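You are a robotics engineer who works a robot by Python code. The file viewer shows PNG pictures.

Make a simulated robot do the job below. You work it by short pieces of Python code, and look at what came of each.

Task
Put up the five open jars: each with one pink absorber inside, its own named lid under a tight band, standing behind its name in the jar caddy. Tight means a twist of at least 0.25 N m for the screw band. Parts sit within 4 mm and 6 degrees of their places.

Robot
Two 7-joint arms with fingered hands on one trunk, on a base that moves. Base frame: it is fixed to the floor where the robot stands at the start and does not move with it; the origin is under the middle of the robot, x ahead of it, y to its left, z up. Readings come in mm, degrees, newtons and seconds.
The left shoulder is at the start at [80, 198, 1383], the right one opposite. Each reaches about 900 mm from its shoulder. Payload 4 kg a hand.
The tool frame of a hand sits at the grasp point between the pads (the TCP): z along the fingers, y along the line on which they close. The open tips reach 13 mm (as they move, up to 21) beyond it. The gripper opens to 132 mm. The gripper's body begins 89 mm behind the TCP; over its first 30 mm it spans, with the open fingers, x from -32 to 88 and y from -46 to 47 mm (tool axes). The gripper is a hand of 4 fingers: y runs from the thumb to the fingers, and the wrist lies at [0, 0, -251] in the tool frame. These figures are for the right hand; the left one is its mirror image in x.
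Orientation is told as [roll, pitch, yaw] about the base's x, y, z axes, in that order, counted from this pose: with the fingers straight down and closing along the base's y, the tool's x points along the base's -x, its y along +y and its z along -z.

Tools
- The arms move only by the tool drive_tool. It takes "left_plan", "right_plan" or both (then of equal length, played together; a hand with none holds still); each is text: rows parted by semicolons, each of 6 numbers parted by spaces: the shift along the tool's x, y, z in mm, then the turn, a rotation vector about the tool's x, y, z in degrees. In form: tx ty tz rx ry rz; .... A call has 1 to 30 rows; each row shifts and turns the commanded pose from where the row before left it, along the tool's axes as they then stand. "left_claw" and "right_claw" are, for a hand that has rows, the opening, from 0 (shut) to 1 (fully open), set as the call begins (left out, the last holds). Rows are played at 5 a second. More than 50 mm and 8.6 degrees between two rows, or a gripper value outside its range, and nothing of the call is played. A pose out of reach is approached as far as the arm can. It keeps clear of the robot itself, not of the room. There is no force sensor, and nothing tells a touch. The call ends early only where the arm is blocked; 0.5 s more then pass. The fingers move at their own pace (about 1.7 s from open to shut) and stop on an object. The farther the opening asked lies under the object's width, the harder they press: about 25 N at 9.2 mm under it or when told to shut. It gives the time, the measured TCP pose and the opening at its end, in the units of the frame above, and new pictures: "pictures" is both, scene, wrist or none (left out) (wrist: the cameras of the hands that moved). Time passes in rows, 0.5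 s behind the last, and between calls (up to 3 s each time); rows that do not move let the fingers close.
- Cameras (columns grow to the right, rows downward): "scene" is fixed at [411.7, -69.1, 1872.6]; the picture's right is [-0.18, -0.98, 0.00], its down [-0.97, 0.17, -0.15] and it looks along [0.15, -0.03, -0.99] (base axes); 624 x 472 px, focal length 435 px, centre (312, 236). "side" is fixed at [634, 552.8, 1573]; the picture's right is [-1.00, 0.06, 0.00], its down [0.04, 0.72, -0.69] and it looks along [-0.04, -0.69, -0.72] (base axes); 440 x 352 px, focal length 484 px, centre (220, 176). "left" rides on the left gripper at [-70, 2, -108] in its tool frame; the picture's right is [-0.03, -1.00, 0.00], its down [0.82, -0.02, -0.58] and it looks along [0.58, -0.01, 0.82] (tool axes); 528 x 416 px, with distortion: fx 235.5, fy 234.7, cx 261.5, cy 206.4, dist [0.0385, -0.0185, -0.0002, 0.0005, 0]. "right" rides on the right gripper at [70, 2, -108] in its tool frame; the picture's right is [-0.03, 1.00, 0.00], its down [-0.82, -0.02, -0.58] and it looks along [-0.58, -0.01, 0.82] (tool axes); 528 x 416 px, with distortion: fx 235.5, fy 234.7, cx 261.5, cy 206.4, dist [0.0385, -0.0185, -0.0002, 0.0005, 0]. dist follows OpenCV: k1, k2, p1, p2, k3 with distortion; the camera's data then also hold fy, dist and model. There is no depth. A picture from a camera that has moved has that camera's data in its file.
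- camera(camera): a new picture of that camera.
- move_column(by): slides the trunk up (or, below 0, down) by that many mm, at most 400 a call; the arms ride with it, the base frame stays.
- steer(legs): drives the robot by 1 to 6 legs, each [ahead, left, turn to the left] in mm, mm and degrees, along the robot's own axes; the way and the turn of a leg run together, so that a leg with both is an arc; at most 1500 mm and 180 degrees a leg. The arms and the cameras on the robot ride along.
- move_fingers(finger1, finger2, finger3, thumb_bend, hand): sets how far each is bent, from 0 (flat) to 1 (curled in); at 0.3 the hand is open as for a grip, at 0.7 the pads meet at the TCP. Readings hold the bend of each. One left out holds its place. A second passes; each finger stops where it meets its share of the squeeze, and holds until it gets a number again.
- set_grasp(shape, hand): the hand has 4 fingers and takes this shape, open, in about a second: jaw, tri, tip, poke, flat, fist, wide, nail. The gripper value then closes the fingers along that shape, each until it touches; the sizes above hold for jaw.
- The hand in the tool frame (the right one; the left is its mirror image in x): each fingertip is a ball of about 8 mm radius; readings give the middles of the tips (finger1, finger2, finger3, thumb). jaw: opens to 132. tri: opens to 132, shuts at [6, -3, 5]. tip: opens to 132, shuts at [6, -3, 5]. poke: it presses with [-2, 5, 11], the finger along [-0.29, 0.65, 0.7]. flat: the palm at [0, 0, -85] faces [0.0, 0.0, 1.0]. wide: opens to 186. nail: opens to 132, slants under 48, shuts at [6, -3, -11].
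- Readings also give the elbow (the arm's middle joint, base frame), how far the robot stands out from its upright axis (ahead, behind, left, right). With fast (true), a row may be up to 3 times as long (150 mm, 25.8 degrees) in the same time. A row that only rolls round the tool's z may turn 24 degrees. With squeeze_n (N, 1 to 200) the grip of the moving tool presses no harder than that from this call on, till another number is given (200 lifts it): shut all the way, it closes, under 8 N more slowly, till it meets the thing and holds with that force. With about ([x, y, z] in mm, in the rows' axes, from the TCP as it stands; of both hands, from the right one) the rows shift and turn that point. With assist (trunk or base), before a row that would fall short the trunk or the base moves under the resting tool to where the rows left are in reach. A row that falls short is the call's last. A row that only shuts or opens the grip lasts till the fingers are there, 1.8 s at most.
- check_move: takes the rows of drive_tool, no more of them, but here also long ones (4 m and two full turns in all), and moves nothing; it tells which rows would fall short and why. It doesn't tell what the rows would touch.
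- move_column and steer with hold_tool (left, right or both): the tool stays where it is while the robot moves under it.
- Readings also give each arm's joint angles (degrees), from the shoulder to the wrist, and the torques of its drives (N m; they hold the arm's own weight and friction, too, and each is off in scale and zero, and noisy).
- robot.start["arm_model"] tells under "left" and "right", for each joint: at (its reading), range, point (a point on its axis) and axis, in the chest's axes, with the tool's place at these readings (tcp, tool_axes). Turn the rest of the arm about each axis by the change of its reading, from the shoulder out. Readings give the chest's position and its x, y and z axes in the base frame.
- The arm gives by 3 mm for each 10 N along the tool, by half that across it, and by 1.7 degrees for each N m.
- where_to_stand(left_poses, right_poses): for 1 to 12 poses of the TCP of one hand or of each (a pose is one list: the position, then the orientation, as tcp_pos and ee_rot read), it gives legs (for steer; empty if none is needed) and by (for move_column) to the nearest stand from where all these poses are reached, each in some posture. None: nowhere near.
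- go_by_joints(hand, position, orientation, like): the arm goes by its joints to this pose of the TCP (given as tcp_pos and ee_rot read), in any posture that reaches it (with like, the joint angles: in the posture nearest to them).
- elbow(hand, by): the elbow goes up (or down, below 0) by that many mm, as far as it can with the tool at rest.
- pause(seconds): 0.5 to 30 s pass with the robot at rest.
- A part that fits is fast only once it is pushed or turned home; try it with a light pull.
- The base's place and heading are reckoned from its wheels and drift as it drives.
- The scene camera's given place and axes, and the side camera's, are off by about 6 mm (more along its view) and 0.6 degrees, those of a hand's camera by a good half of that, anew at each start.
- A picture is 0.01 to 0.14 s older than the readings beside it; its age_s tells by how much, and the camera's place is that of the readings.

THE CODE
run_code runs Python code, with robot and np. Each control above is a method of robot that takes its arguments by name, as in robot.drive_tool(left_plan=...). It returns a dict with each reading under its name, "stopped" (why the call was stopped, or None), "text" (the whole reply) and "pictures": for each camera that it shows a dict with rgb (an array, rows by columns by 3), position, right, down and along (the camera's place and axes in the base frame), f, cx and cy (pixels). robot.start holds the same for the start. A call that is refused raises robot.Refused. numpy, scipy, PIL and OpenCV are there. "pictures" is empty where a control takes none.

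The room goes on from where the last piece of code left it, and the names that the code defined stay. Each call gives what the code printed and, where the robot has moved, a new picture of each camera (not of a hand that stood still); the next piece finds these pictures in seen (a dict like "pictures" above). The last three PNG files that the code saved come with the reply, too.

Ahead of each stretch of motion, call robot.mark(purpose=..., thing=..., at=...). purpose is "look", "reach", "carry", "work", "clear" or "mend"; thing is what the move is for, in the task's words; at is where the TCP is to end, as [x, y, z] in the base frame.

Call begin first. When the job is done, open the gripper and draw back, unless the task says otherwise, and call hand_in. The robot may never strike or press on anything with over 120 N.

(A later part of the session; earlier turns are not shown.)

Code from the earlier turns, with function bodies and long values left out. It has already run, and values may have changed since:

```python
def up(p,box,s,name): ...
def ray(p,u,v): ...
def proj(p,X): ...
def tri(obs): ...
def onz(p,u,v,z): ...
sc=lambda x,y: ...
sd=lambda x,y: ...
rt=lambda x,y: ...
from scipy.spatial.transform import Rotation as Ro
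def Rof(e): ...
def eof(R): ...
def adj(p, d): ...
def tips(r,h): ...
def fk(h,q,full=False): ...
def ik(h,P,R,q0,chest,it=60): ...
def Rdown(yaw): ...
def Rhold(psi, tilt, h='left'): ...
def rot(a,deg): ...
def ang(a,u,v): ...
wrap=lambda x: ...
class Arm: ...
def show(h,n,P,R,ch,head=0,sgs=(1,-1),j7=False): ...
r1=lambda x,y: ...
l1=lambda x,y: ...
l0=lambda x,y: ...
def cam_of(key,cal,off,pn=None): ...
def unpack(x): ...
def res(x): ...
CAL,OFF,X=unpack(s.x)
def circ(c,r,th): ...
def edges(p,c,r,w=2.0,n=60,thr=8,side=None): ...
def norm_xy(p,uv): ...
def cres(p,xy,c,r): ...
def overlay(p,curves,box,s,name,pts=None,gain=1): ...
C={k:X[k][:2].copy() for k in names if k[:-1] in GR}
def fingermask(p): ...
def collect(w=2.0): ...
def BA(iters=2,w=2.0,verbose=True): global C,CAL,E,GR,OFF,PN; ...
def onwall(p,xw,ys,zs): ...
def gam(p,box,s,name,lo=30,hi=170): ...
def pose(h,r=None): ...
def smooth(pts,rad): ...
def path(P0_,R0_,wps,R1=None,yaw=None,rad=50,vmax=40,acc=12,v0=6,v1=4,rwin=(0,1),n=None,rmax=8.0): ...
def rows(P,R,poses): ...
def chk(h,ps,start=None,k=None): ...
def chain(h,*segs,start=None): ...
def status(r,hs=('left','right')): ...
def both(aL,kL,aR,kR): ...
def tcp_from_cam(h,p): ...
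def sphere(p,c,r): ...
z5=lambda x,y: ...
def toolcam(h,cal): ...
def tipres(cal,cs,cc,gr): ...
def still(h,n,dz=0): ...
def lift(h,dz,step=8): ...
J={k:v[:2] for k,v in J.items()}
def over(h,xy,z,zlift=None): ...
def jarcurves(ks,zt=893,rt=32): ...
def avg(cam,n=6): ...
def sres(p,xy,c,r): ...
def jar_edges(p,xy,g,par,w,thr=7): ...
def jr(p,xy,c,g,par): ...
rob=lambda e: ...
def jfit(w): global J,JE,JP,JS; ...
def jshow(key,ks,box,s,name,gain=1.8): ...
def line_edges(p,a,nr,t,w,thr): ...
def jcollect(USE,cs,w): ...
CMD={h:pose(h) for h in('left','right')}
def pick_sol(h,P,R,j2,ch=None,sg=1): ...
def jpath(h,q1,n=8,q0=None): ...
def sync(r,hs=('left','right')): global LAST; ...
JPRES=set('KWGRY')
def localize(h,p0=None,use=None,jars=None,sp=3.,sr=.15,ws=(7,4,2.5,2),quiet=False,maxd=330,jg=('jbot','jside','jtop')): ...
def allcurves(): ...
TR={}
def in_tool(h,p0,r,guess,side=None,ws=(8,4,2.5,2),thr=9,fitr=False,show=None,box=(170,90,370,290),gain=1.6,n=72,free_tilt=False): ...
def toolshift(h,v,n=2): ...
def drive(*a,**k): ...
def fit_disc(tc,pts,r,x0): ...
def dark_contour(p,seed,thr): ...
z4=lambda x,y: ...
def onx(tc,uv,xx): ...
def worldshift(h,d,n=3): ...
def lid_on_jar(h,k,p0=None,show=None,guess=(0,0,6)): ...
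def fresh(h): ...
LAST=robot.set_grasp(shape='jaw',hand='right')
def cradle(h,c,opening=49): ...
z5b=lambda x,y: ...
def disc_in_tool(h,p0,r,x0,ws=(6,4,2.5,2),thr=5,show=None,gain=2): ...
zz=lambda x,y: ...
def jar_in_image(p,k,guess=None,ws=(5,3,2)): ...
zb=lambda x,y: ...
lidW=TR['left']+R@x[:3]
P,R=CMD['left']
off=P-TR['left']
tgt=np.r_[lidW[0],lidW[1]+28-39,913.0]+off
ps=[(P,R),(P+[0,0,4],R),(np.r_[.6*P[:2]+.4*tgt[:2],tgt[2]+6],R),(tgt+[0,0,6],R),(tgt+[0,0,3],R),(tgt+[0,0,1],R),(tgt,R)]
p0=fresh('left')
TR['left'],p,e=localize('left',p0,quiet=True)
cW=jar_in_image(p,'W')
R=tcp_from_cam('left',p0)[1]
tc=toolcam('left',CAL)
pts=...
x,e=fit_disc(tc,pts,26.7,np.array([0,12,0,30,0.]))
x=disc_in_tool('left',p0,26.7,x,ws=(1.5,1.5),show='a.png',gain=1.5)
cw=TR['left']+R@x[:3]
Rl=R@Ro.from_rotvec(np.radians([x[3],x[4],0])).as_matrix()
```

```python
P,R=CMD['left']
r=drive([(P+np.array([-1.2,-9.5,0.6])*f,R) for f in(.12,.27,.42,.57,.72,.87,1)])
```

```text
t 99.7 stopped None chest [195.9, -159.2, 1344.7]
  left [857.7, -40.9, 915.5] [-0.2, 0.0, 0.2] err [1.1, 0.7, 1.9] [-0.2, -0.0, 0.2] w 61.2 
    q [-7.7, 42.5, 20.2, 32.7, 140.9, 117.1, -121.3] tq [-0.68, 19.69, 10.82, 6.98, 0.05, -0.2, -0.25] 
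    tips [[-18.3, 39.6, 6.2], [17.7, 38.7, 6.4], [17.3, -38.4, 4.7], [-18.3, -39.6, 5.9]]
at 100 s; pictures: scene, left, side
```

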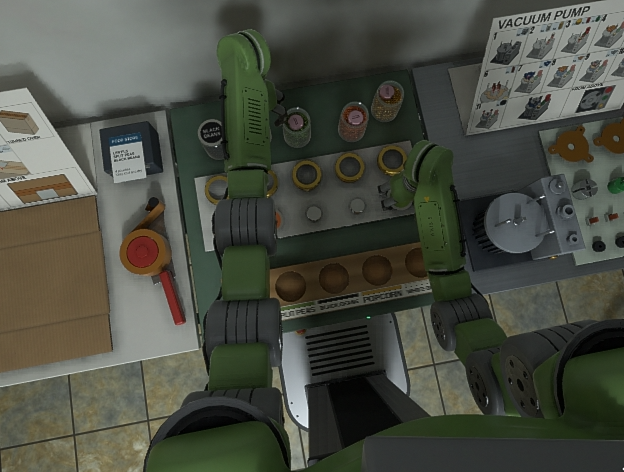

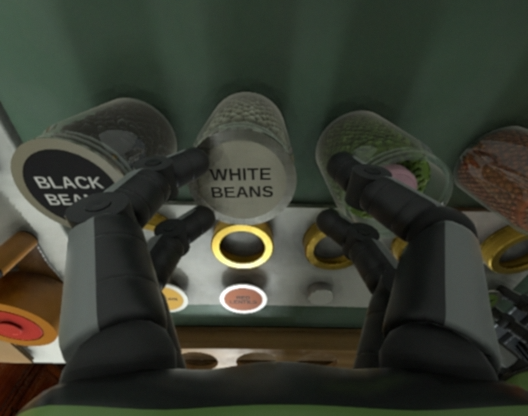

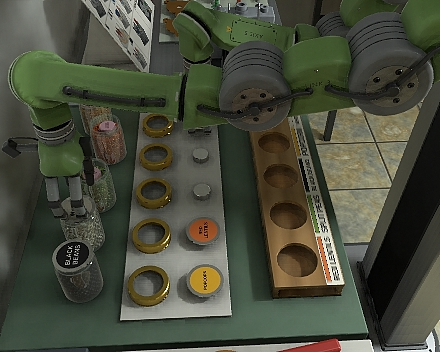

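```python
p0=fresh('left'); JPRES.discard('W'); TR['left'],p,e=localize('left',p0,quiet=True); JPRES.add('W'); print(TR['left'].round(1))
cW=jar_in_image(p,'W'); R=tcp_from_cam('left',p0)[1]
x=disc_in_tool('left',p0,26.7,np.r_[R.T@(np.r_[cW,897.5]-TR['left']),0,0],ws=(4,3,2,2),show='a.png',gain=1.5)
print('lid world',(TR['left']+R@x[:3]).round(1))
```

```text
[857.3 -40.7 914.1]
 jar W [856.7 -25.3] was [856.8 -25.4] [('jbot', 22, np.float64(0.08)), ('jside', 24, np.float64(0.07))]
left disc [ 1.2 14.3 18.6 -0.9  1.7] res 0.16 62
lid world [856.1 -26.5 895.4]
at 100 s; pictures: a.png
```

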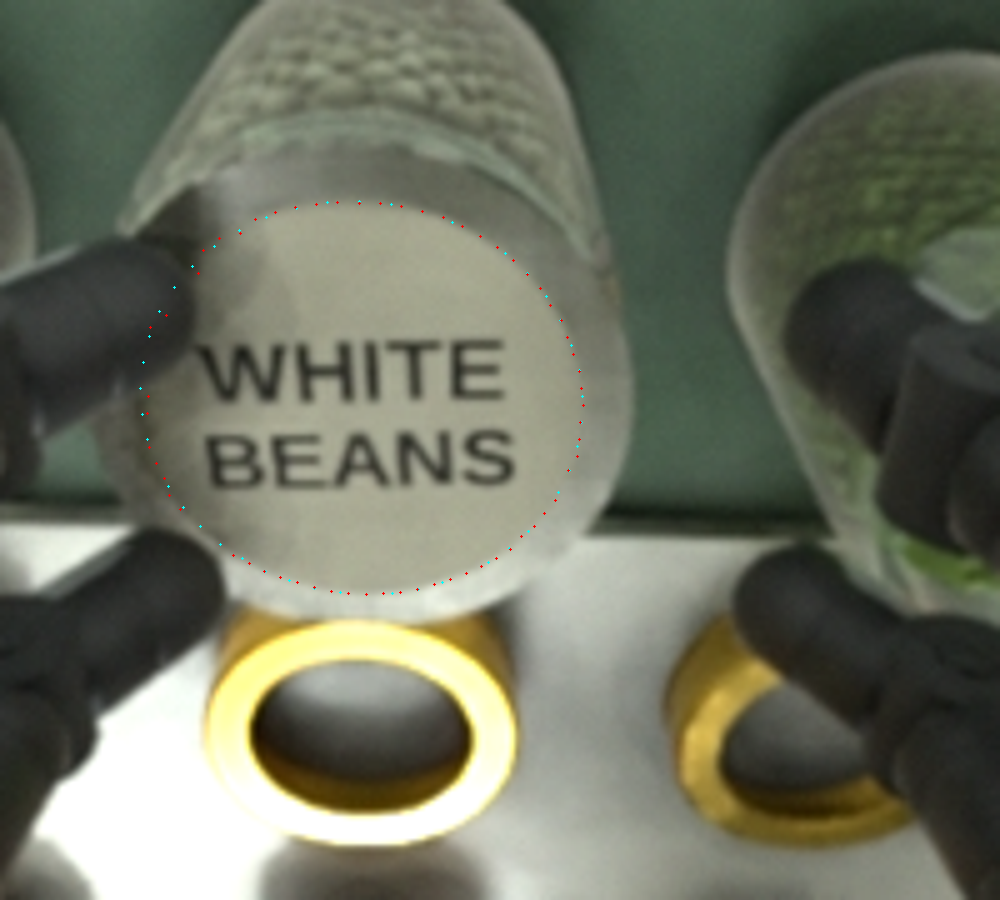

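```python
J['W']=cW
p1=fresh('right'); tcr=toolcam('right',CAL)
pts=[zb(*q) for q in[(490,235),(620,268),(715,355),(746,460),(715,570),(630,635),(510,659),(390,628),(290,550),(246,430),(275,330),(370,255)]]
x1,e=fit_disc(tcr,pts,26.7,np.array([0,3,-4,-5,0.])); x1=disc_in_tool('right',p1,26.7,x1,ws=(1.5,1.5))
def armcurves(h,r,cam):
    ch=np.array(r['chest position']); P,Rr,pts,axs=fk(h,r[h+'_joint angles'],True); T,Rt=pose(h,r); W=T-251.3*Rt[:,2]
    cur=[sphere(cam,W,50),sphere(cam,W,70)]
    for a in(axs[4],axs[5],axs[6]): cur.append(W+np.linspace(-100,100,21)[:,None]*a)
    return cur
ps=dict(cam_of('sd0',CAL,OFF)); ps['rgb']=fresh('side')['rgb']
overlay(ps,armcurves('left',LAST,ps),(0,20,200,240),5,'a.png',None,1.3)
pc=dict(cam_of('sc0',CAL,OFF)); pc['rgb']=fresh('scene')['rgb']
overlay(pc,armcurves('left',LAST,pc)+armcurves('right',LAST,pc),(180,0,520,300),4,'b.png',None,1.5)
```

```text
right disc [-0.   3.  -4.9 -6.9  0.2] res 0.03 72
at 100 s; pictures: a.png, b.png
```

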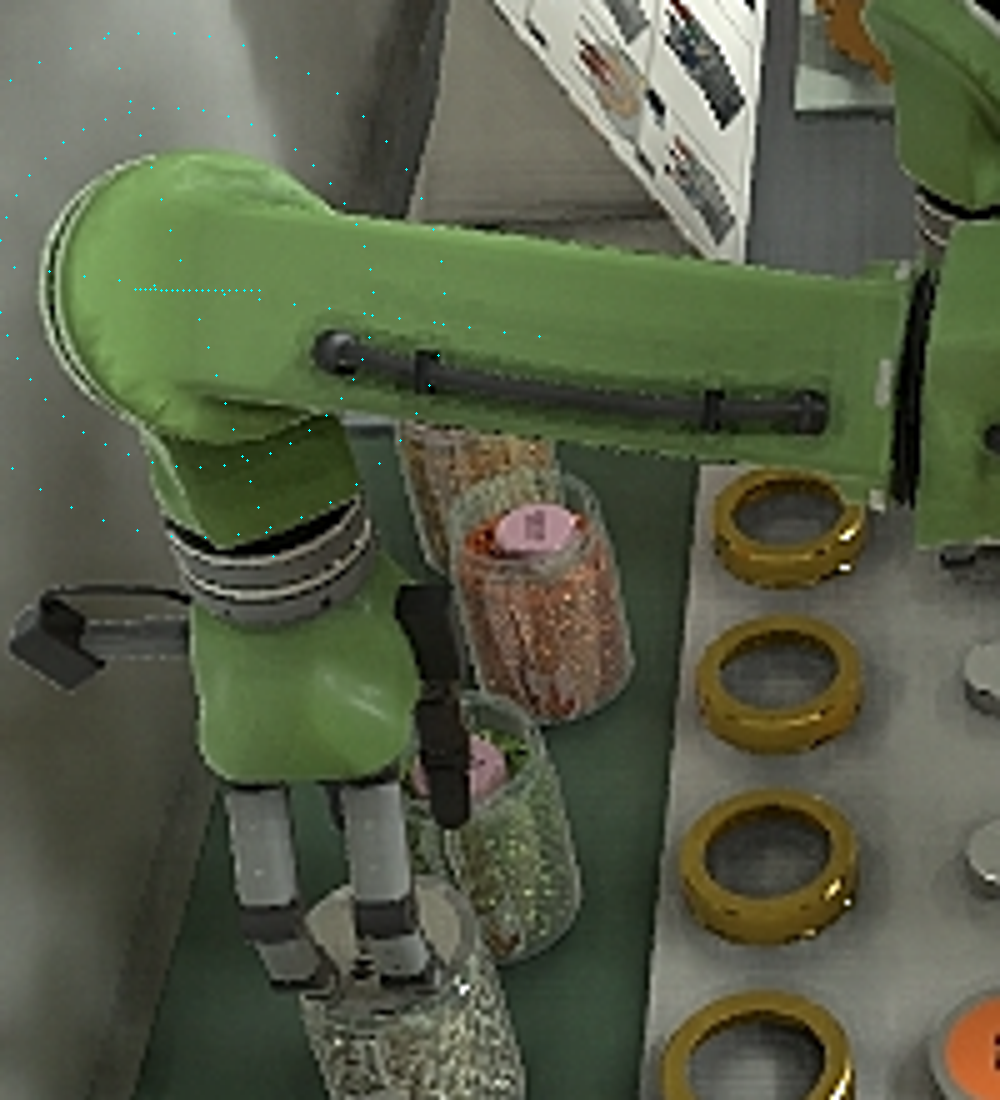

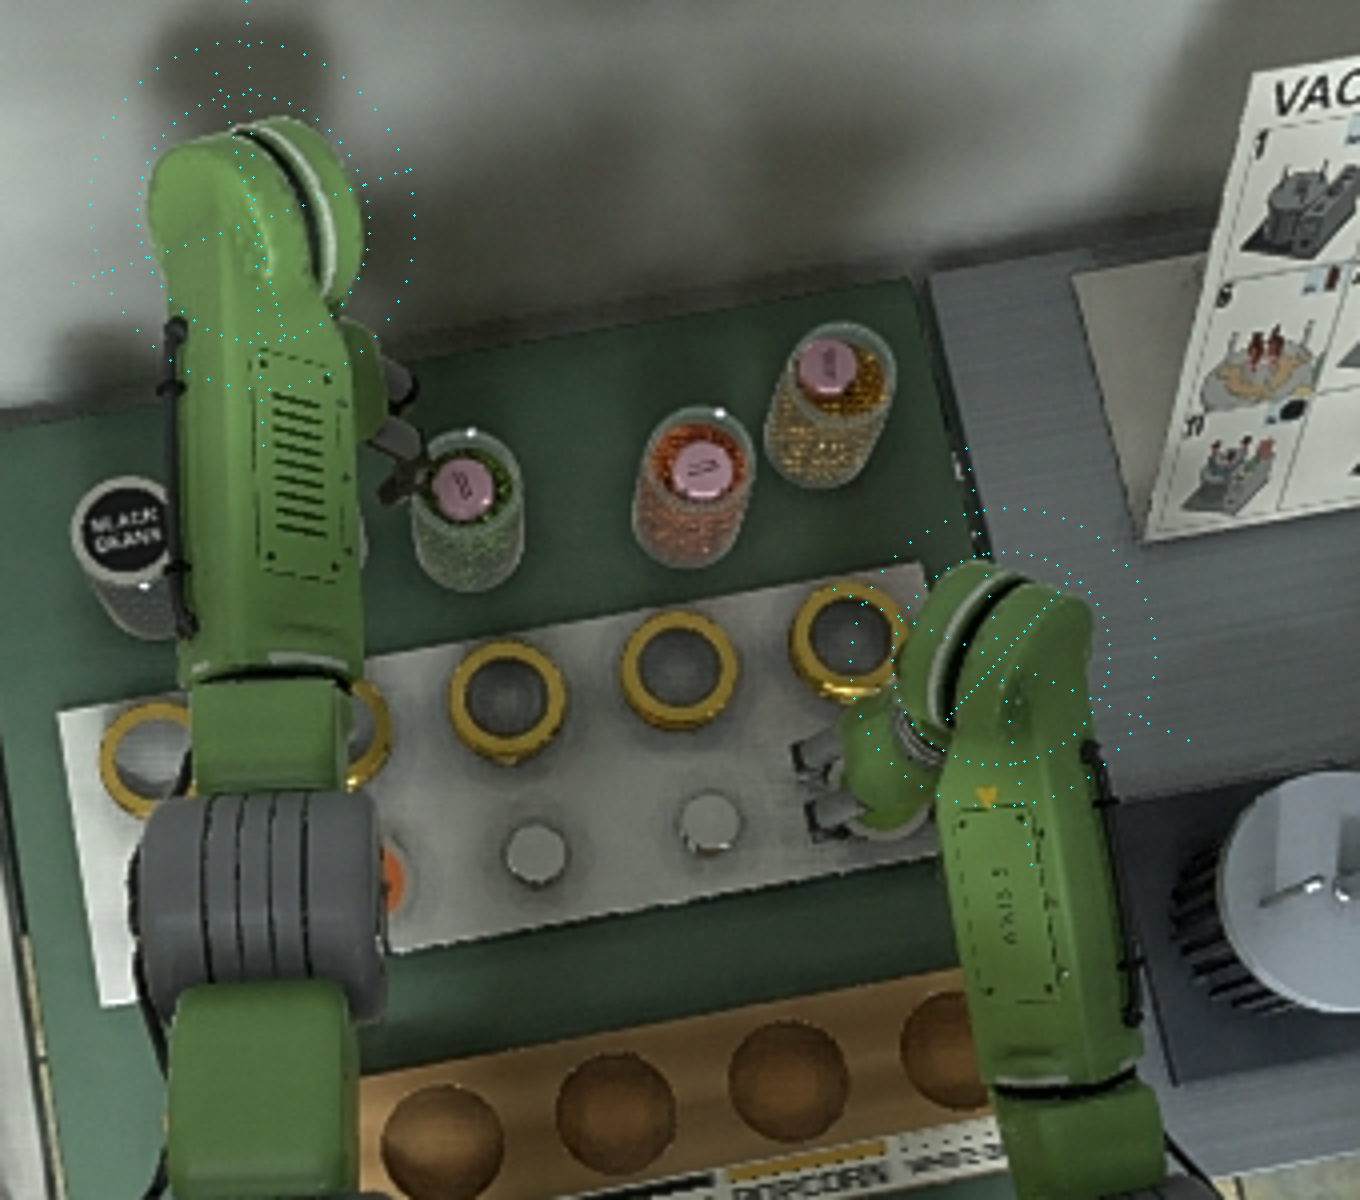

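```python
PL=CMD['left'][0]; tL=np.array([640,335,965.])
pl=path(*CMD['left'],[PL+[-3,0,30],np.r_[760,120,955],tL],vmax=40,acc=8,rad=[15,80],v0=6,v1=5,R1=Rdown(0))
chk('left',pl)
robot.mark(purpose="clear",thing="WHITE BEANS lid",at=tL.tolist())
P,R=CMD['right']
r=drive(pl,[(P,R),(P,R),(P+[0,1.5,0],R),(P+[0.3,2.5,-0.3],R)],rc=58,squeeze_n=2.5)
```

```text
left 16 1 every row is in reach
t 103.9 stopped None chest [195.1, -157.3, 1346.2]
  left [640.5, 335.0, 962.9] [-0.2, 0.0, 0.2] err [0.5, 0.0, -2.1] [-0.2, -0.0, 0.2] w 61.2 
    q [39.2, -2.2, 86.8, 15.3, 136.7, 124.3, -172.3] tq [-0.24, 13.81, 10.99, 6.25, 0.03, -0.16, -0.24] 
    tips [[-18.3, 39.6, 6.2], [17.7, 38.7, 6.4], [17.3, -38.4, 4.7], [-18.3, -39.6, 5.9]]
  right [633.1, -345.5, 824.1] [0.0, 0.1, 0.0] err [1.6, 1.5, 0.7] [0.0, 0.1, -0.0] w 58.4 
    q [-1.7, -6.6, 20.2, 92.7, 129.8, 134.9, 41.2] tq [0.0, 5.45, 7.83, 7.9, -0.04, -0.02, 0.07] 
    tips [[18.5, 36.7, 6.0], [-18.5, 36.5, 4.7], [-18.3, -36.9, 4.9], [19.5, -37.0, 4.9]]
at 104 s; pictures: scene, right, left, side
```

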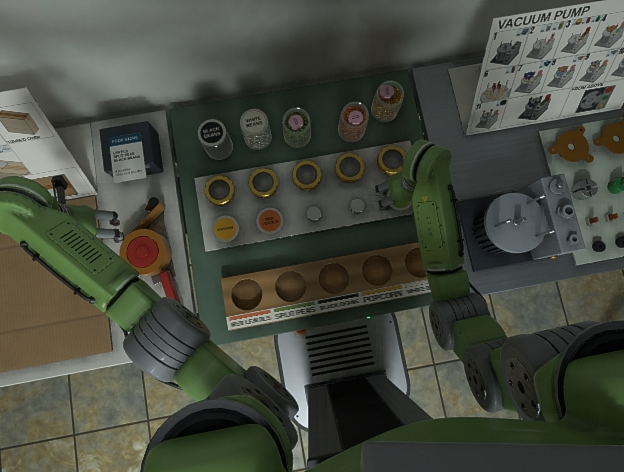

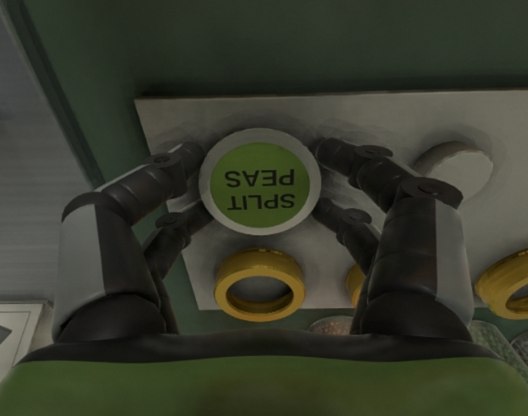

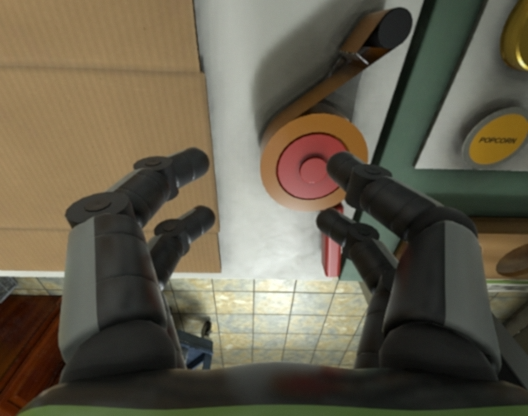

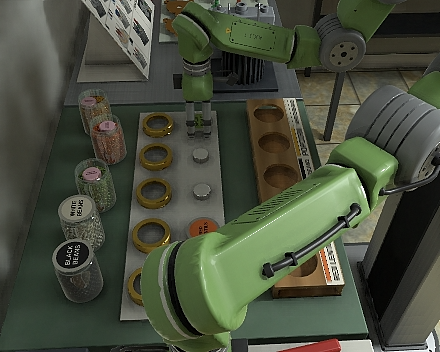

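```python
p1=fresh('right'); x1=disc_in_tool('right',p1,26.7,[0,0.5,-2.7,0,0],ws=(4,3,2,1.5),show='a.png',gain=2.2)
```

```text
right disc [ 1.5 -1.2 -2.8 -0.1  0.1] res 0.03 72
at 104 s; pictures: a.png
```

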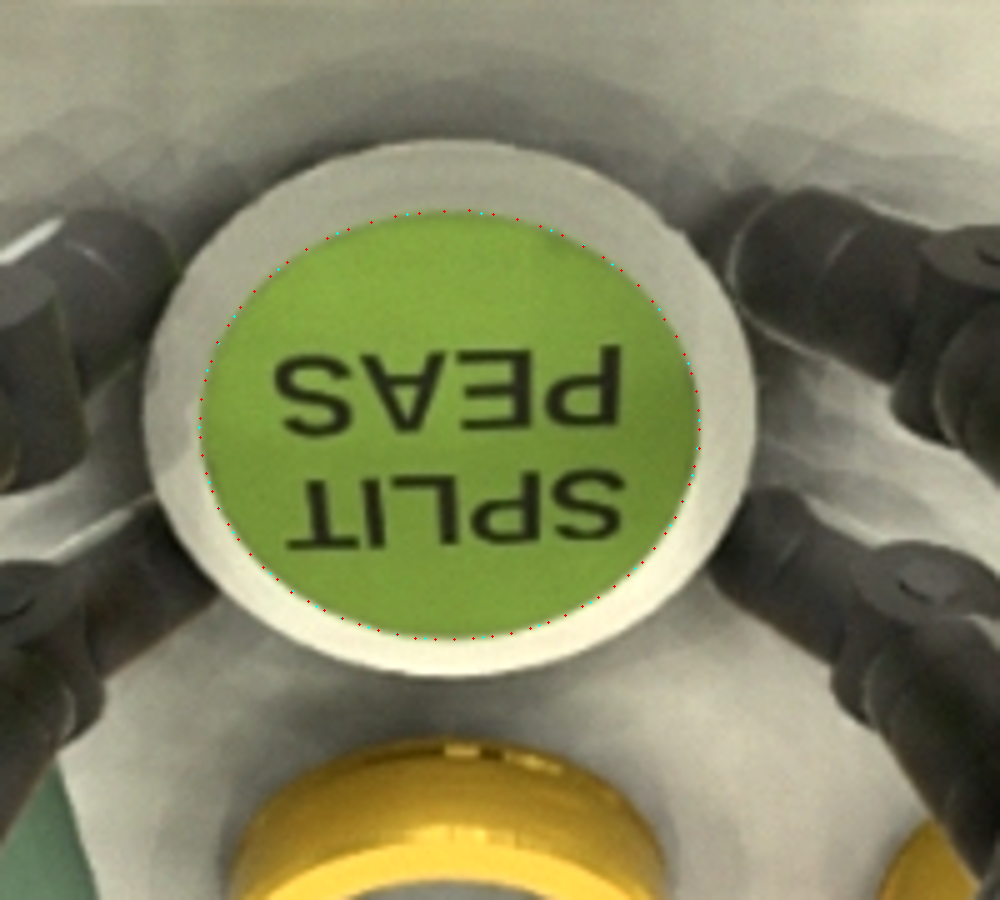

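```python
robot.mark(purpose="reach",thing="SPLIT PEAS lid",at=[*C['lid4'].tolist(),823])
r=drive(None,toolshift('right',[1.3,-0.9,0.6],2)+[],rc=49.5,squeeze_n=1)
```

```text
t 104.8 stopped None chest [195.2, -157.3, 1346.2]
  right [629.9, -347.4, 822.5] [0.0, 0.1, 0.0] err [-0.3, 0.5, -0.3] [0.0, 0.1, -0.0] w 51.8 
    q [-1.6, -6.9, 20.1, 92.9, 129.9, 134.7, 41.3] tq [-0.08, 5.48, 7.72, 8.05, -0.05, 0.03, 0.05] 
    tips [[18.2, 33.0, 4.8], [-17.8, 33.4, 4.9], [-17.3, -32.7, 5.5], [18.7, -33.7, 5.1]]
at 105 s; pictures: scene, right, side
```

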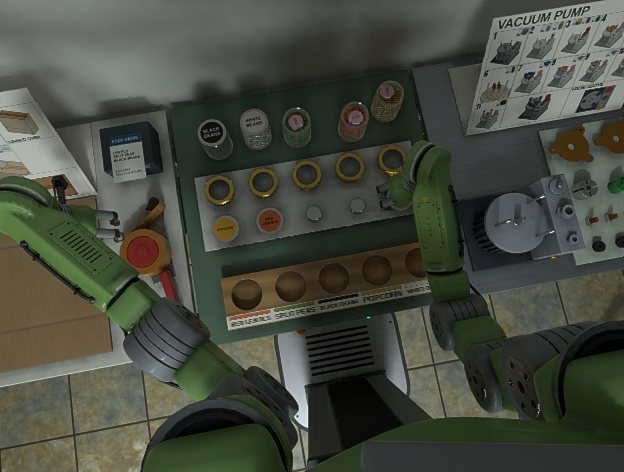

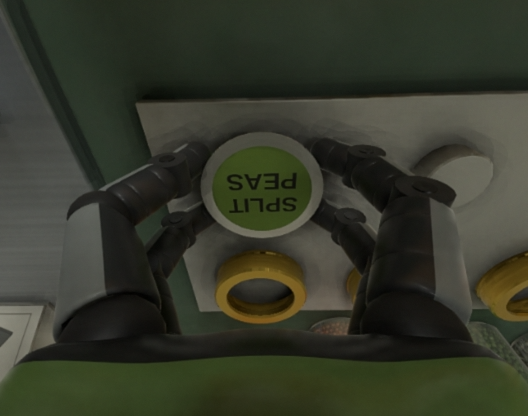

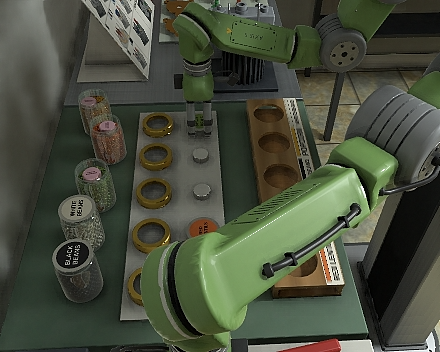

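```python
p1=fresh('right'); x1=disc_in_tool('right',p1,26.7,[0,0,-3.4,0,0],ws=(4,3,2,1.5),show='a.png',gain=2.2)
print(robot.check_move(right_plan="0 0 0 0 0 0")['text'])
```

```text
right disc [-0.1 -0.1 -3.6 -0.2 -0. ] res 0.02 72
every row is in reach
right fingertips at the last pose, as now bent (base frame): [[612.0, -314.0, 818.0], [648.0, -314.0, 818.0], [648.0, -380.0, 818.0], [611.0, -381.0, 818.0]]
at 105 s; pictures: scene, side, a.png
```

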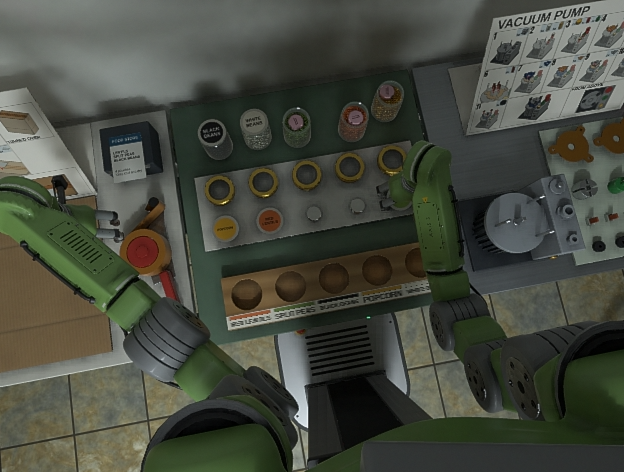

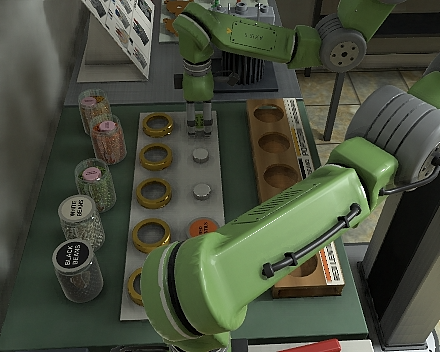

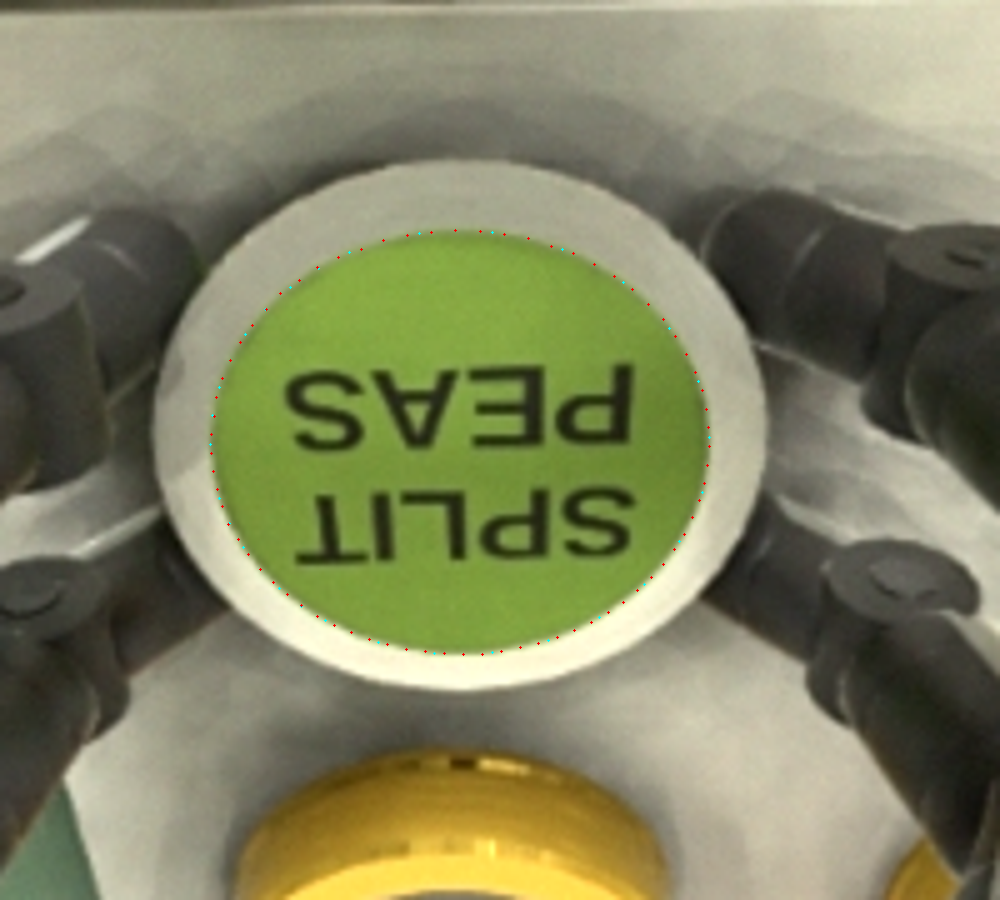

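```python
robot.mark(purpose="carry",thing="SPLIT PEAS lid",at=[*J['G'].tolist(),906])
def lift_lid(h='right'):
    P,R=CMD[h]; r=drive(None,[(P+[0,0,z],R) for z in(2,5,10,17,25)],pictures='wrist',quiet=True); print(r['right_grip_width'],r['right_fingertips'])
    return disc_in_tool(h,r['pictures'][h],26.7,[0,0,-2,0,0],ws=(4,3,2,1.5),show='a.png',gain=2.2)
x1=lift_lid()
if np.linalg.norm(x1[:2])<2 and -5<x1[2]<1.5 and np.abs(x1[3:]).max()<6:
    r=robot.move_column(by=-25,hold_tool='right'); LAST=r; CMD['left']=(CMD['left'][0]-[0,0,25],CMD['left'][1]); status(r)
    PR=CMD['right'][0]; tR=np.r_[J['G']-[0.5,1.5],912]
    pr=path(*CMD['right'],[PR+[0,0,35],np.r_[J['G']+[-100,-70],932],np.r_[tR[:2],932],tR],vmax=26,acc=3.5,rad=[25,50,18],v0=4,v1=2,R1=Rdown(0))
    if 'every row' in chk('right',pr): r=drive(None,pr)
```

```text
50.6 [[18.2, 33.0, 4.8], [-17.8, 33.4, 4.9], [-17.3, -32.7, 5.5], [19.6, -33.1, 5.5]]
right disc [-0.4  1.  -3.1 -1.9  1. ] res 0.02 72
t 107.8 stopped None chest [195.5, -157.3, 1325.7]
  left [639.9, 335.0, 938.9] [-0.2, 0.0, 0.2] err [-0.1, 0.0, -1.1] [-0.2, -0.0, 0.2] w 61.2 
    q [39.3, -2.3, 85.9, 16.5, 136.6, 124.6, -172.5] tq [0.21, 12.93, 10.96, 7.03, 0.15, -0.3, -0.22] 
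    tips [[-18.3, 39.6, 6.2], [17.7, 38.7, 6.4], [17.3, -38.4, 4.7], [-18.3, -39.6, 5.9]]
  right [629.4, -347.0, 849.1] [0.0, 0.0, -0.1] err [-0.8, 0.9, 1.3] [0.0, 0.0, -0.1] w 50.6 
    q [-1.5, -8.4, 26.3, 95.9, 118.1, 150.2, 29.3] tq [-0.01, 5.74, 7.89, 7.49, 0.03, -0.11, 0.07] 
    tips [[18.2, 33.0, 4.8], [-17.8, 33.4, 4.9], [-17.3, -32.7, 5.5], [19.6, -33.1, 5.5]]
right 20 1 every row is in reach
t 112.3 stopped None chest [195.7, -156.4, 1324.7]
  right [844.3, -126.2, 910.0] [0.0, 0.1, 0.0] err [0.2, 1.5, -2.0] [0.0, 0.1, -0.0] w 50.6 
    q [-22.1, 61.9, -6.9, 38.9, 141.9, 114.9, 73.8] tq [0.2, 14.23, 10.57, 8.0, -0.1, 0.06, 0.03] 
    tips [[18.2, 33.0, 4.8], [-17.8, 33.4, 4.9], [-17.3, -32.7, 5.5], [19.6, -33.1, 5.5]]
at 112 s; pictures: scene, right, left, side, a.png
```

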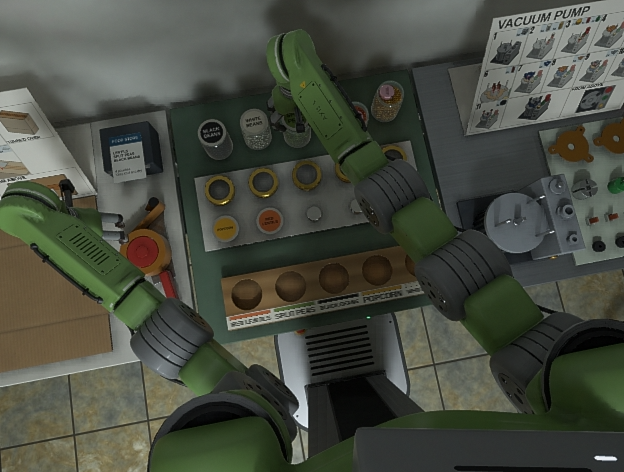

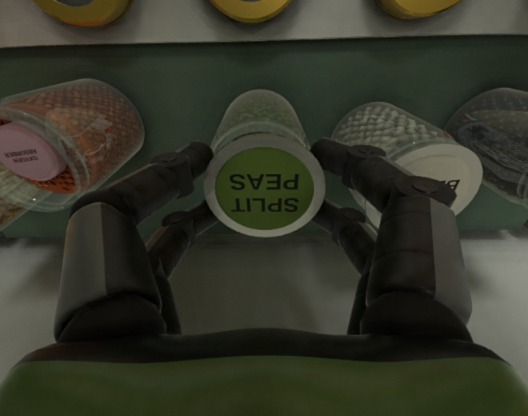

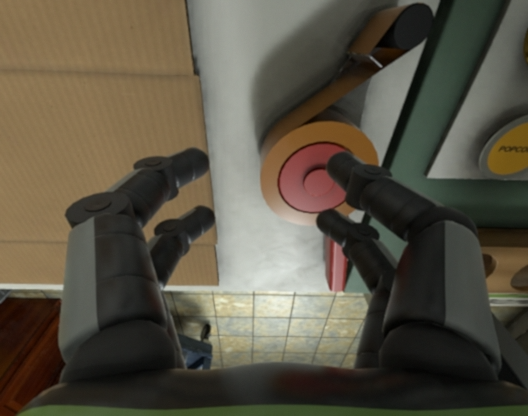

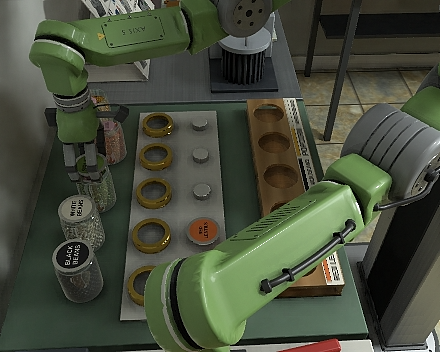

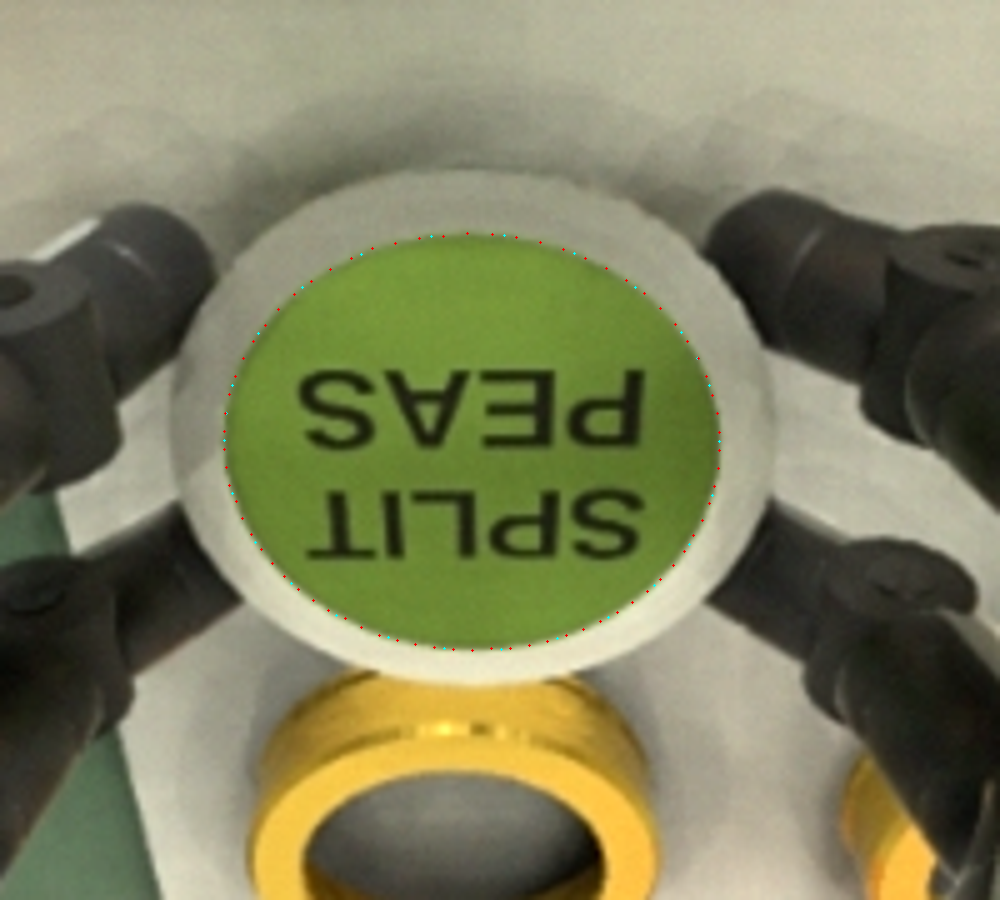

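```python
def lid_vs_jar(h,k,guess,show=None):
    p0=fresh(h); keep=set(JPRES); T,p,e=localize(h,p0,quiet=True); TR[h]=T
    cj=jar_in_image(p,k); R=tcp_from_cam(h,p0)[1]
    x=disc_in_tool(h,p0,26.7,guess,ws=(4,3,2,1.5),show=show,gain=2)
    w=T+R@x[:3]; print(' tcp',T.round(1),'tcp-jar',(T[:2]-cj).round(1),'lid-jar',(w[:2]-cj).round(1),'lid z',w[2].round(1),'true-cmd',(T-CMD[h][0]).round(1))
    return x,w[:2]-cj,T[:2]-cj
x1,dl,dt=lid_vs_jar('right','G',x1)
```

```text
jar G [ 844.8 -126.1] was [ 844.6 -126.2] [('jbot', 22, np.float64(0.07)), ('jside', 24, np.float64(0.06))]
right disc [-0.5  1.  -3.1 -2.   1.3] res 0.02 72
 tcp [ 842.8 -125.1  910.5] tcp-jar [-2.  1.] lid-jar [-1.5  2. ] lid z 913.5 true-cmd [-1.4  2.6 -1.5]
at 112 s; pictures: none, as the robot has not moved
```

```python
def approach(h,d,n=3):
    P,R=CMD[h]; d=np.array(d,float); ps=[(P+d*[min(1,1.6*(i+1)/n),min(1,1.6*(i+1)/n),(i+1)/n],R) for i in range(n)]
    return drive(ps,None,quiet=True) if h=='left' else drive(None,ps,quiet=True)
r=approach('right',np.r_[(np.array([0,-0.7])-dl)*.8,907-TR['right'][2]])
```

```text
at 114 s; pictures: scene, right, side
```

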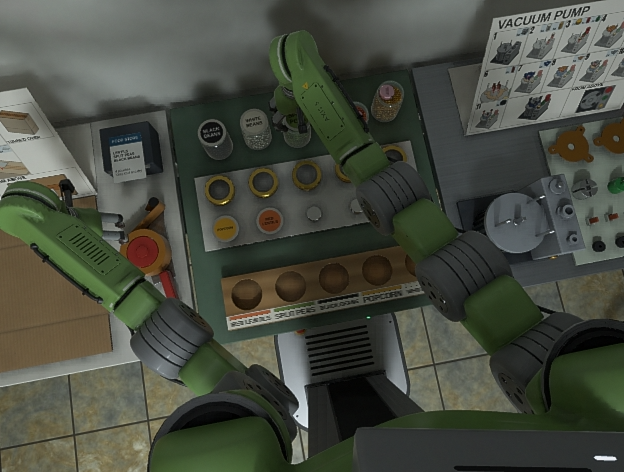

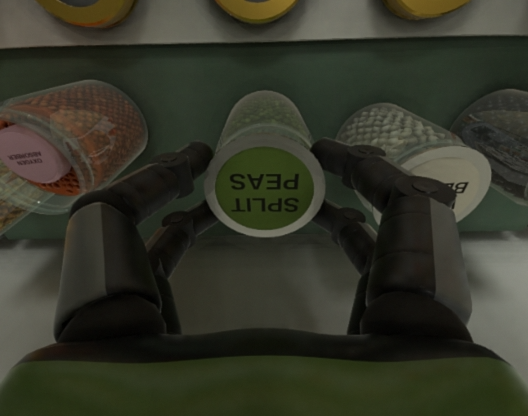

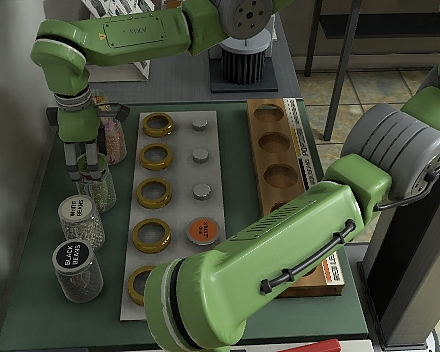

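```python
x1,dl,dt=lid_vs_jar('right','G',x1); print(LAST['right_joint torques'])
```

```text
jar G [ 844.8 -126.2] was [ 844.6 -126.2] [('jbot', 22, np.float64(0.08)), ('jside', 24, np.float64(0.06))]
right disc [-0.5  1.  -2.8 -2.2  0.6] res 0.03 72
 tcp [ 842.1 -129.1  908.4] tcp-jar [-2.7 -2.9] lid-jar [-2.1 -1.9] lid z 911.1 true-cmd [-3.2  0.8 -0.2]
[0.23, 14.03, 10.39, 7.71, -0.12, 0.13, 0.02]
at 114 s; pictures: none, as the robot has not moved
```

```python
r=approach('right',[2.0,0.7,-1.2],2)
```

```text
at 115 s; pictures: scene, side
```

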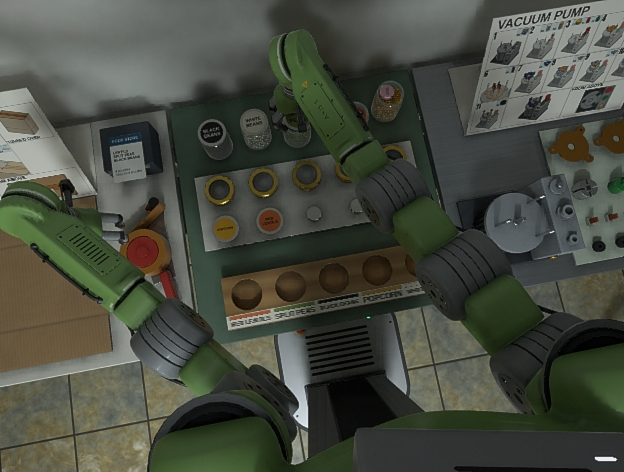

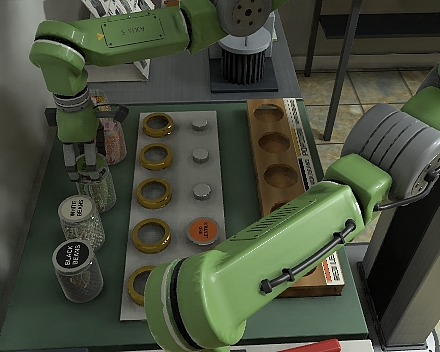

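```python
x1,dl,dt=lid_vs_jar('right','G',x1); print(LAST['right_joint torques'],LAST['right_joint angles'],LAST['chest position'])
```

```text
jar G [ 844.8 -126.2] was [ 844.6 -126.2] [('jbot', 22, np.float64(0.08)), ('jside', 24, np.float64(0.06))]
right disc [-0.6  0.8 -3.5 -3.2 -0.1] res 0.01 72
 tcp [ 844.  -128.8  907.4] tcp-jar [-0.8 -2.6] lid-jar [-0.2 -1.8] lid z 910.9 true-cmd [-3.3  0.4  0.1]
[0.87, 14.41, 9.84, 7.48, -0.16, -0.18, 0.09] [-21.7, 62.1, -7.2, 38.3, 142.5, 114.0, 73.9] [195.4, -156.4, 1324.7]
at 115 s; pictures: none, as the robot has not moved
```

```python
P,R=CMD['right']
r=drive(None,[(P+[0,0.7,0.3],R)]*3,rc=60,squeeze_n=7)
```

```text
t 115.5 stopped None chest [195.5, -156.5, 1324.7]
  right [846.4, -126.8, 907.3] [0.0, 0.1, 0.0] err [-0.9, 1.7, -0.3] [0.0, 0.1, -0.0] w 60.4 
    q [-21.8, 62.8, -7.5, 37.3, 142.9, 113.1, 74.5] tq [0.02, 14.7, 10.26, 7.68, -0.02, -0.04, 0.05] 
    tips [[18.2, 38.3, 5.0], [-17.8, 38.4, 5.9], [-17.5, -38.4, 5.0], [19.0, -37.8, 5.7]]
at 116 s; pictures: scene, right, side
```

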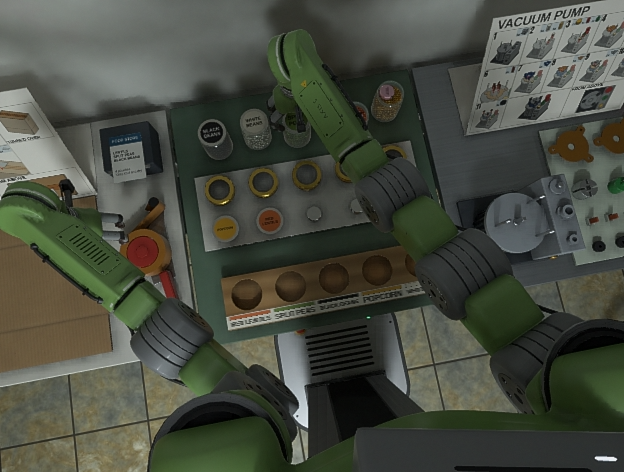

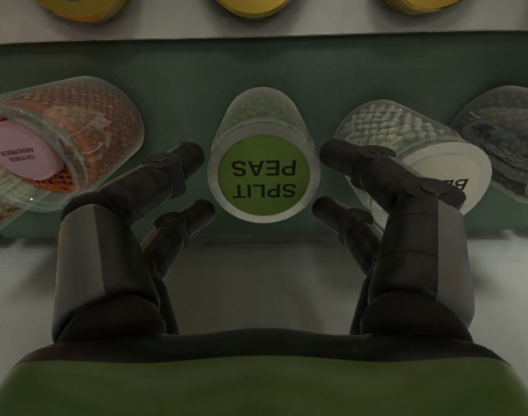

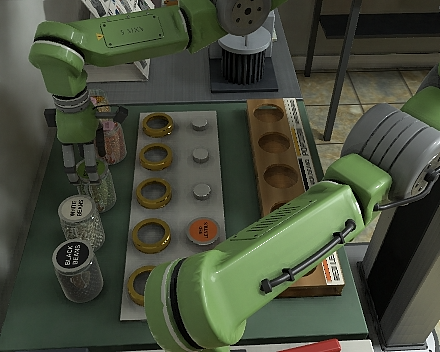

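```python
x1,dl,dt=lid_vs_jar('right','G',[-0.8,2,10.5,0,0],show='a.png')
```

```text
jar G [ 844.8 -126.1] was [ 844.6 -126.2] [('jbot', 22, np.float64(0.06)), ('jside', 24, np.float64(0.08))]
right disc [ 1.1  1.   9.5 -0.1  0.1] res 0.02 72
 tcp [ 844.9 -126.9  907.5] tcp-jar [ 0.1 -0.8] lid-jar [-1.1  0.2] lid z 897.9 true-cmd [-2.5  1.5 -0.2]
at 116 s; pictures: a.png
```

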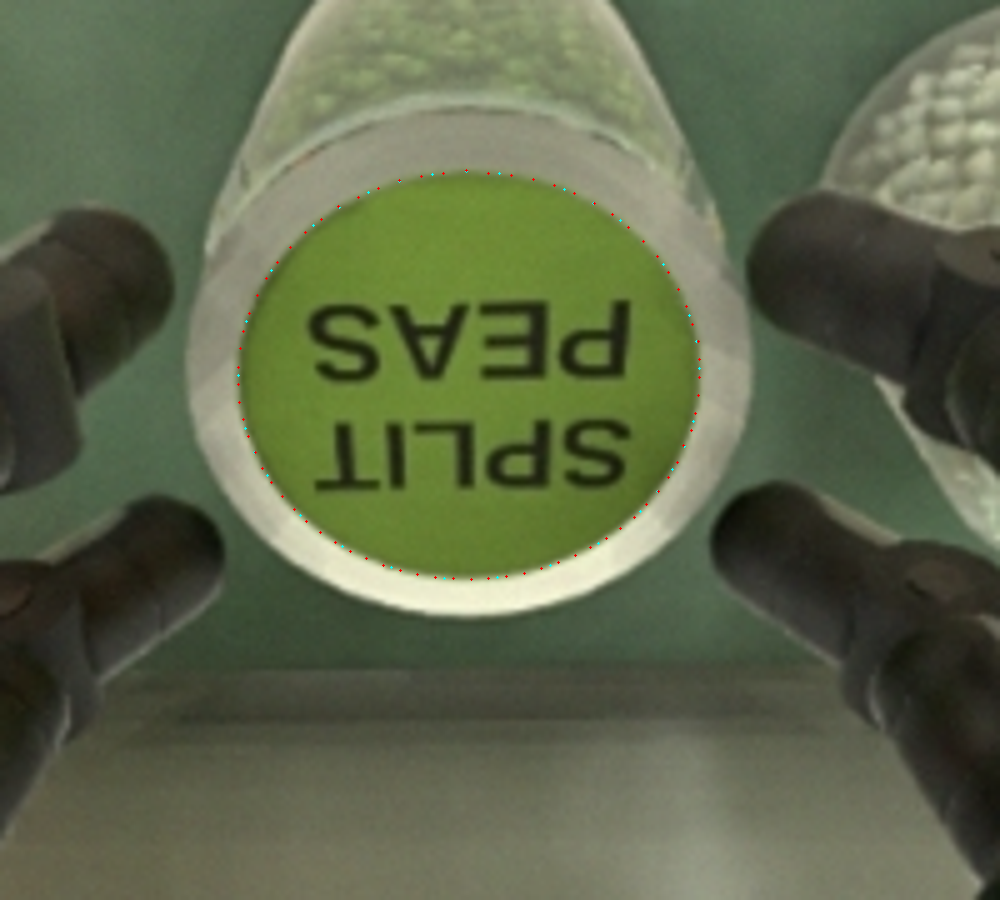

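```python
def goto_lid(k):
    PR=CMD['right'][0]; t=np.r_[C[k]-[0.3,0.8],823.3]; mid=np.r_[PR[:2]+(t[:2]-PR[:2])*min(.5,110/np.linalg.norm(t[:2]-PR[:2])),932]
    pr=path(*CMD['right'],[PR+[0,0,28],mid,np.r_[t[:2],880],t],vmax=38,acc=6,rad=[12,60,35],v0=5,v1=2,R1=Rdown(0))
    robot.mark(purpose="reach",thing={'lid1':'RED LENTILS lid','lid0':'POPCORN lid'}[k],at=t.tolist())
    if 'every row' in chk('right',pr): return drive(None,pr,rc=67,squeeze_n=10)
r=goto_lid('lid1')
```

```text
right 14 1 every row is in reach
t 118.8 stopped None chest [195.5, -155.7, 1325.1]
  right [627.3, -19.5, 823.8] [0.0, 0.1, -0.1] err [-2.0, 0.2, 0.5] [0.0, 0.1, -0.1] w 66.4 
    q [-43.6, 25.0, 2.7, 75.6, 133.2, 129.7, 86.6] tq [-0.28, 9.92, 8.53, 7.53, 0.01, -0.01, 0.06] 
    tips [[17.9, 40.6, 5.6], [-17.8, 41.7, 6.2], [-18.2, -40.8, 5.2], [18.7, -41.0, 5.4]]
at 119 s; pictures: scene, right, side
```

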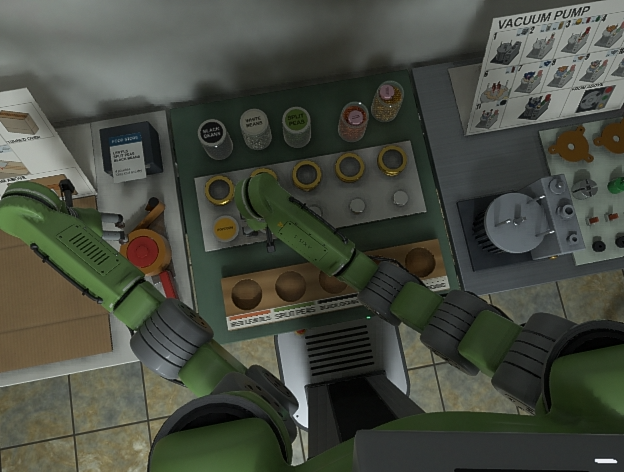

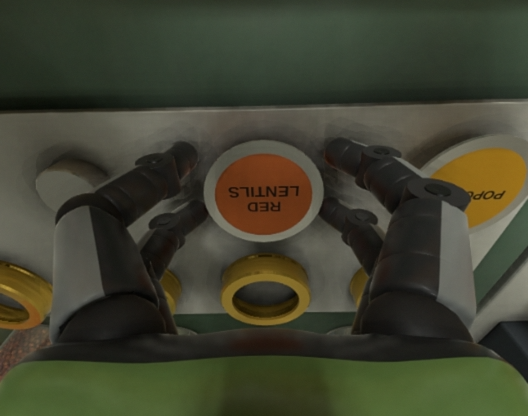

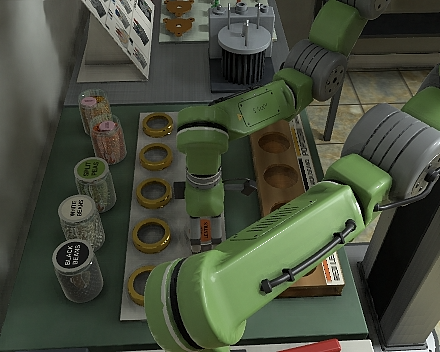

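```python
p1=fresh('right'); x1=disc_in_tool('right',p1,26.7,[0,0,-3,0,0],ws=(5,3,2,1.5),show='a.png',gain=2.2)
```

```text
right disc [-4.1  0.7 -3.1  0.1  0. ] res 0.02 72
at 119 s; pictures: a.png
```

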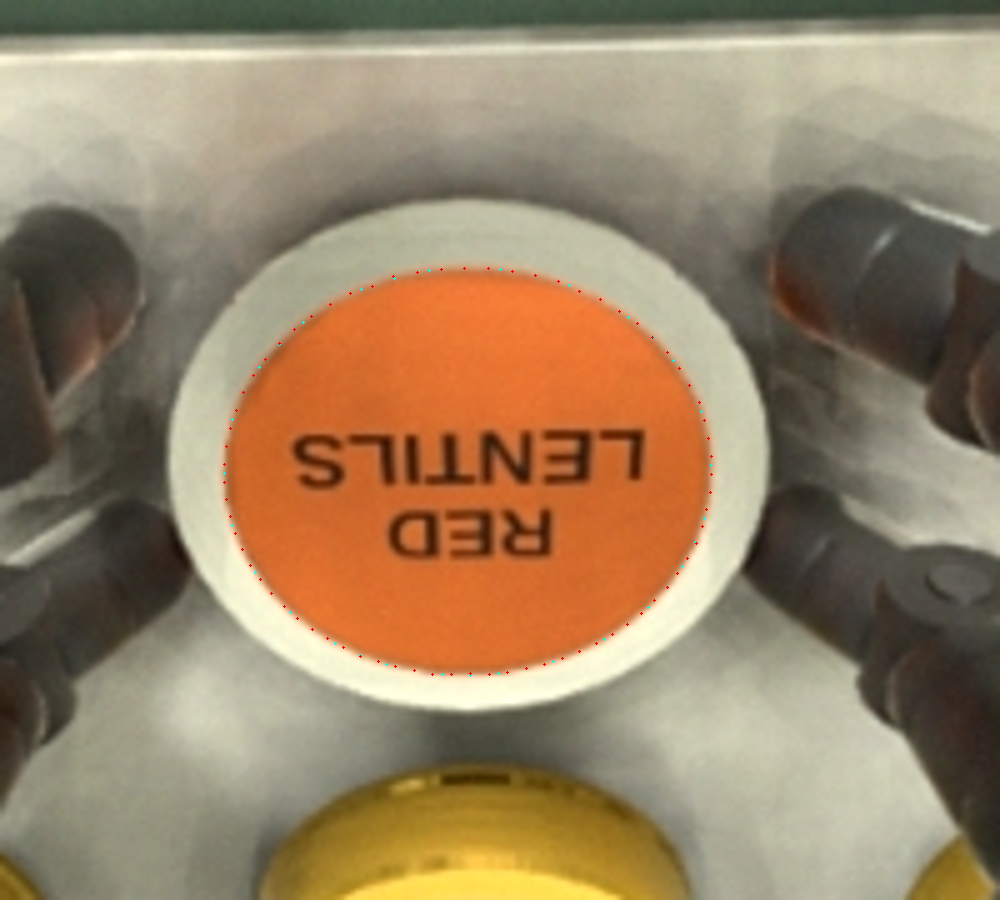

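```python
def close_cradle(x):
    ps=toolshift('right',[x[0]*.9,x[1]*.9,max(0,x[2]+3.5)],3)
    return drive(None,ps+ps[-1:]*2,rc=49.5,squeeze_n=1)
r=close_cradle(x1)
```

```text
t 120.0 stopped None chest [195.3, -155.7, 1325.1]
  right [629.7, -19.2, 822.1] [0.0, 0.0, 0.0] err [-3.3, -0.1, -0.8] [0.0, 0.0, 0.0] w 50.1 
    q [-43.4, 25.7, 2.4, 74.7, 133.8, 128.7, 87.0] tq [-0.02, 9.47, 8.39, 7.32, -0.1, 0.05, 0.05] 
    tips [[17.1, 31.9, 4.7], [-17.5, 32.5, 6.0], [-17.7, -32.8, 5.4], [19.1, -33.1, 4.5]]
at 120 s; pictures: scene, right, side
```

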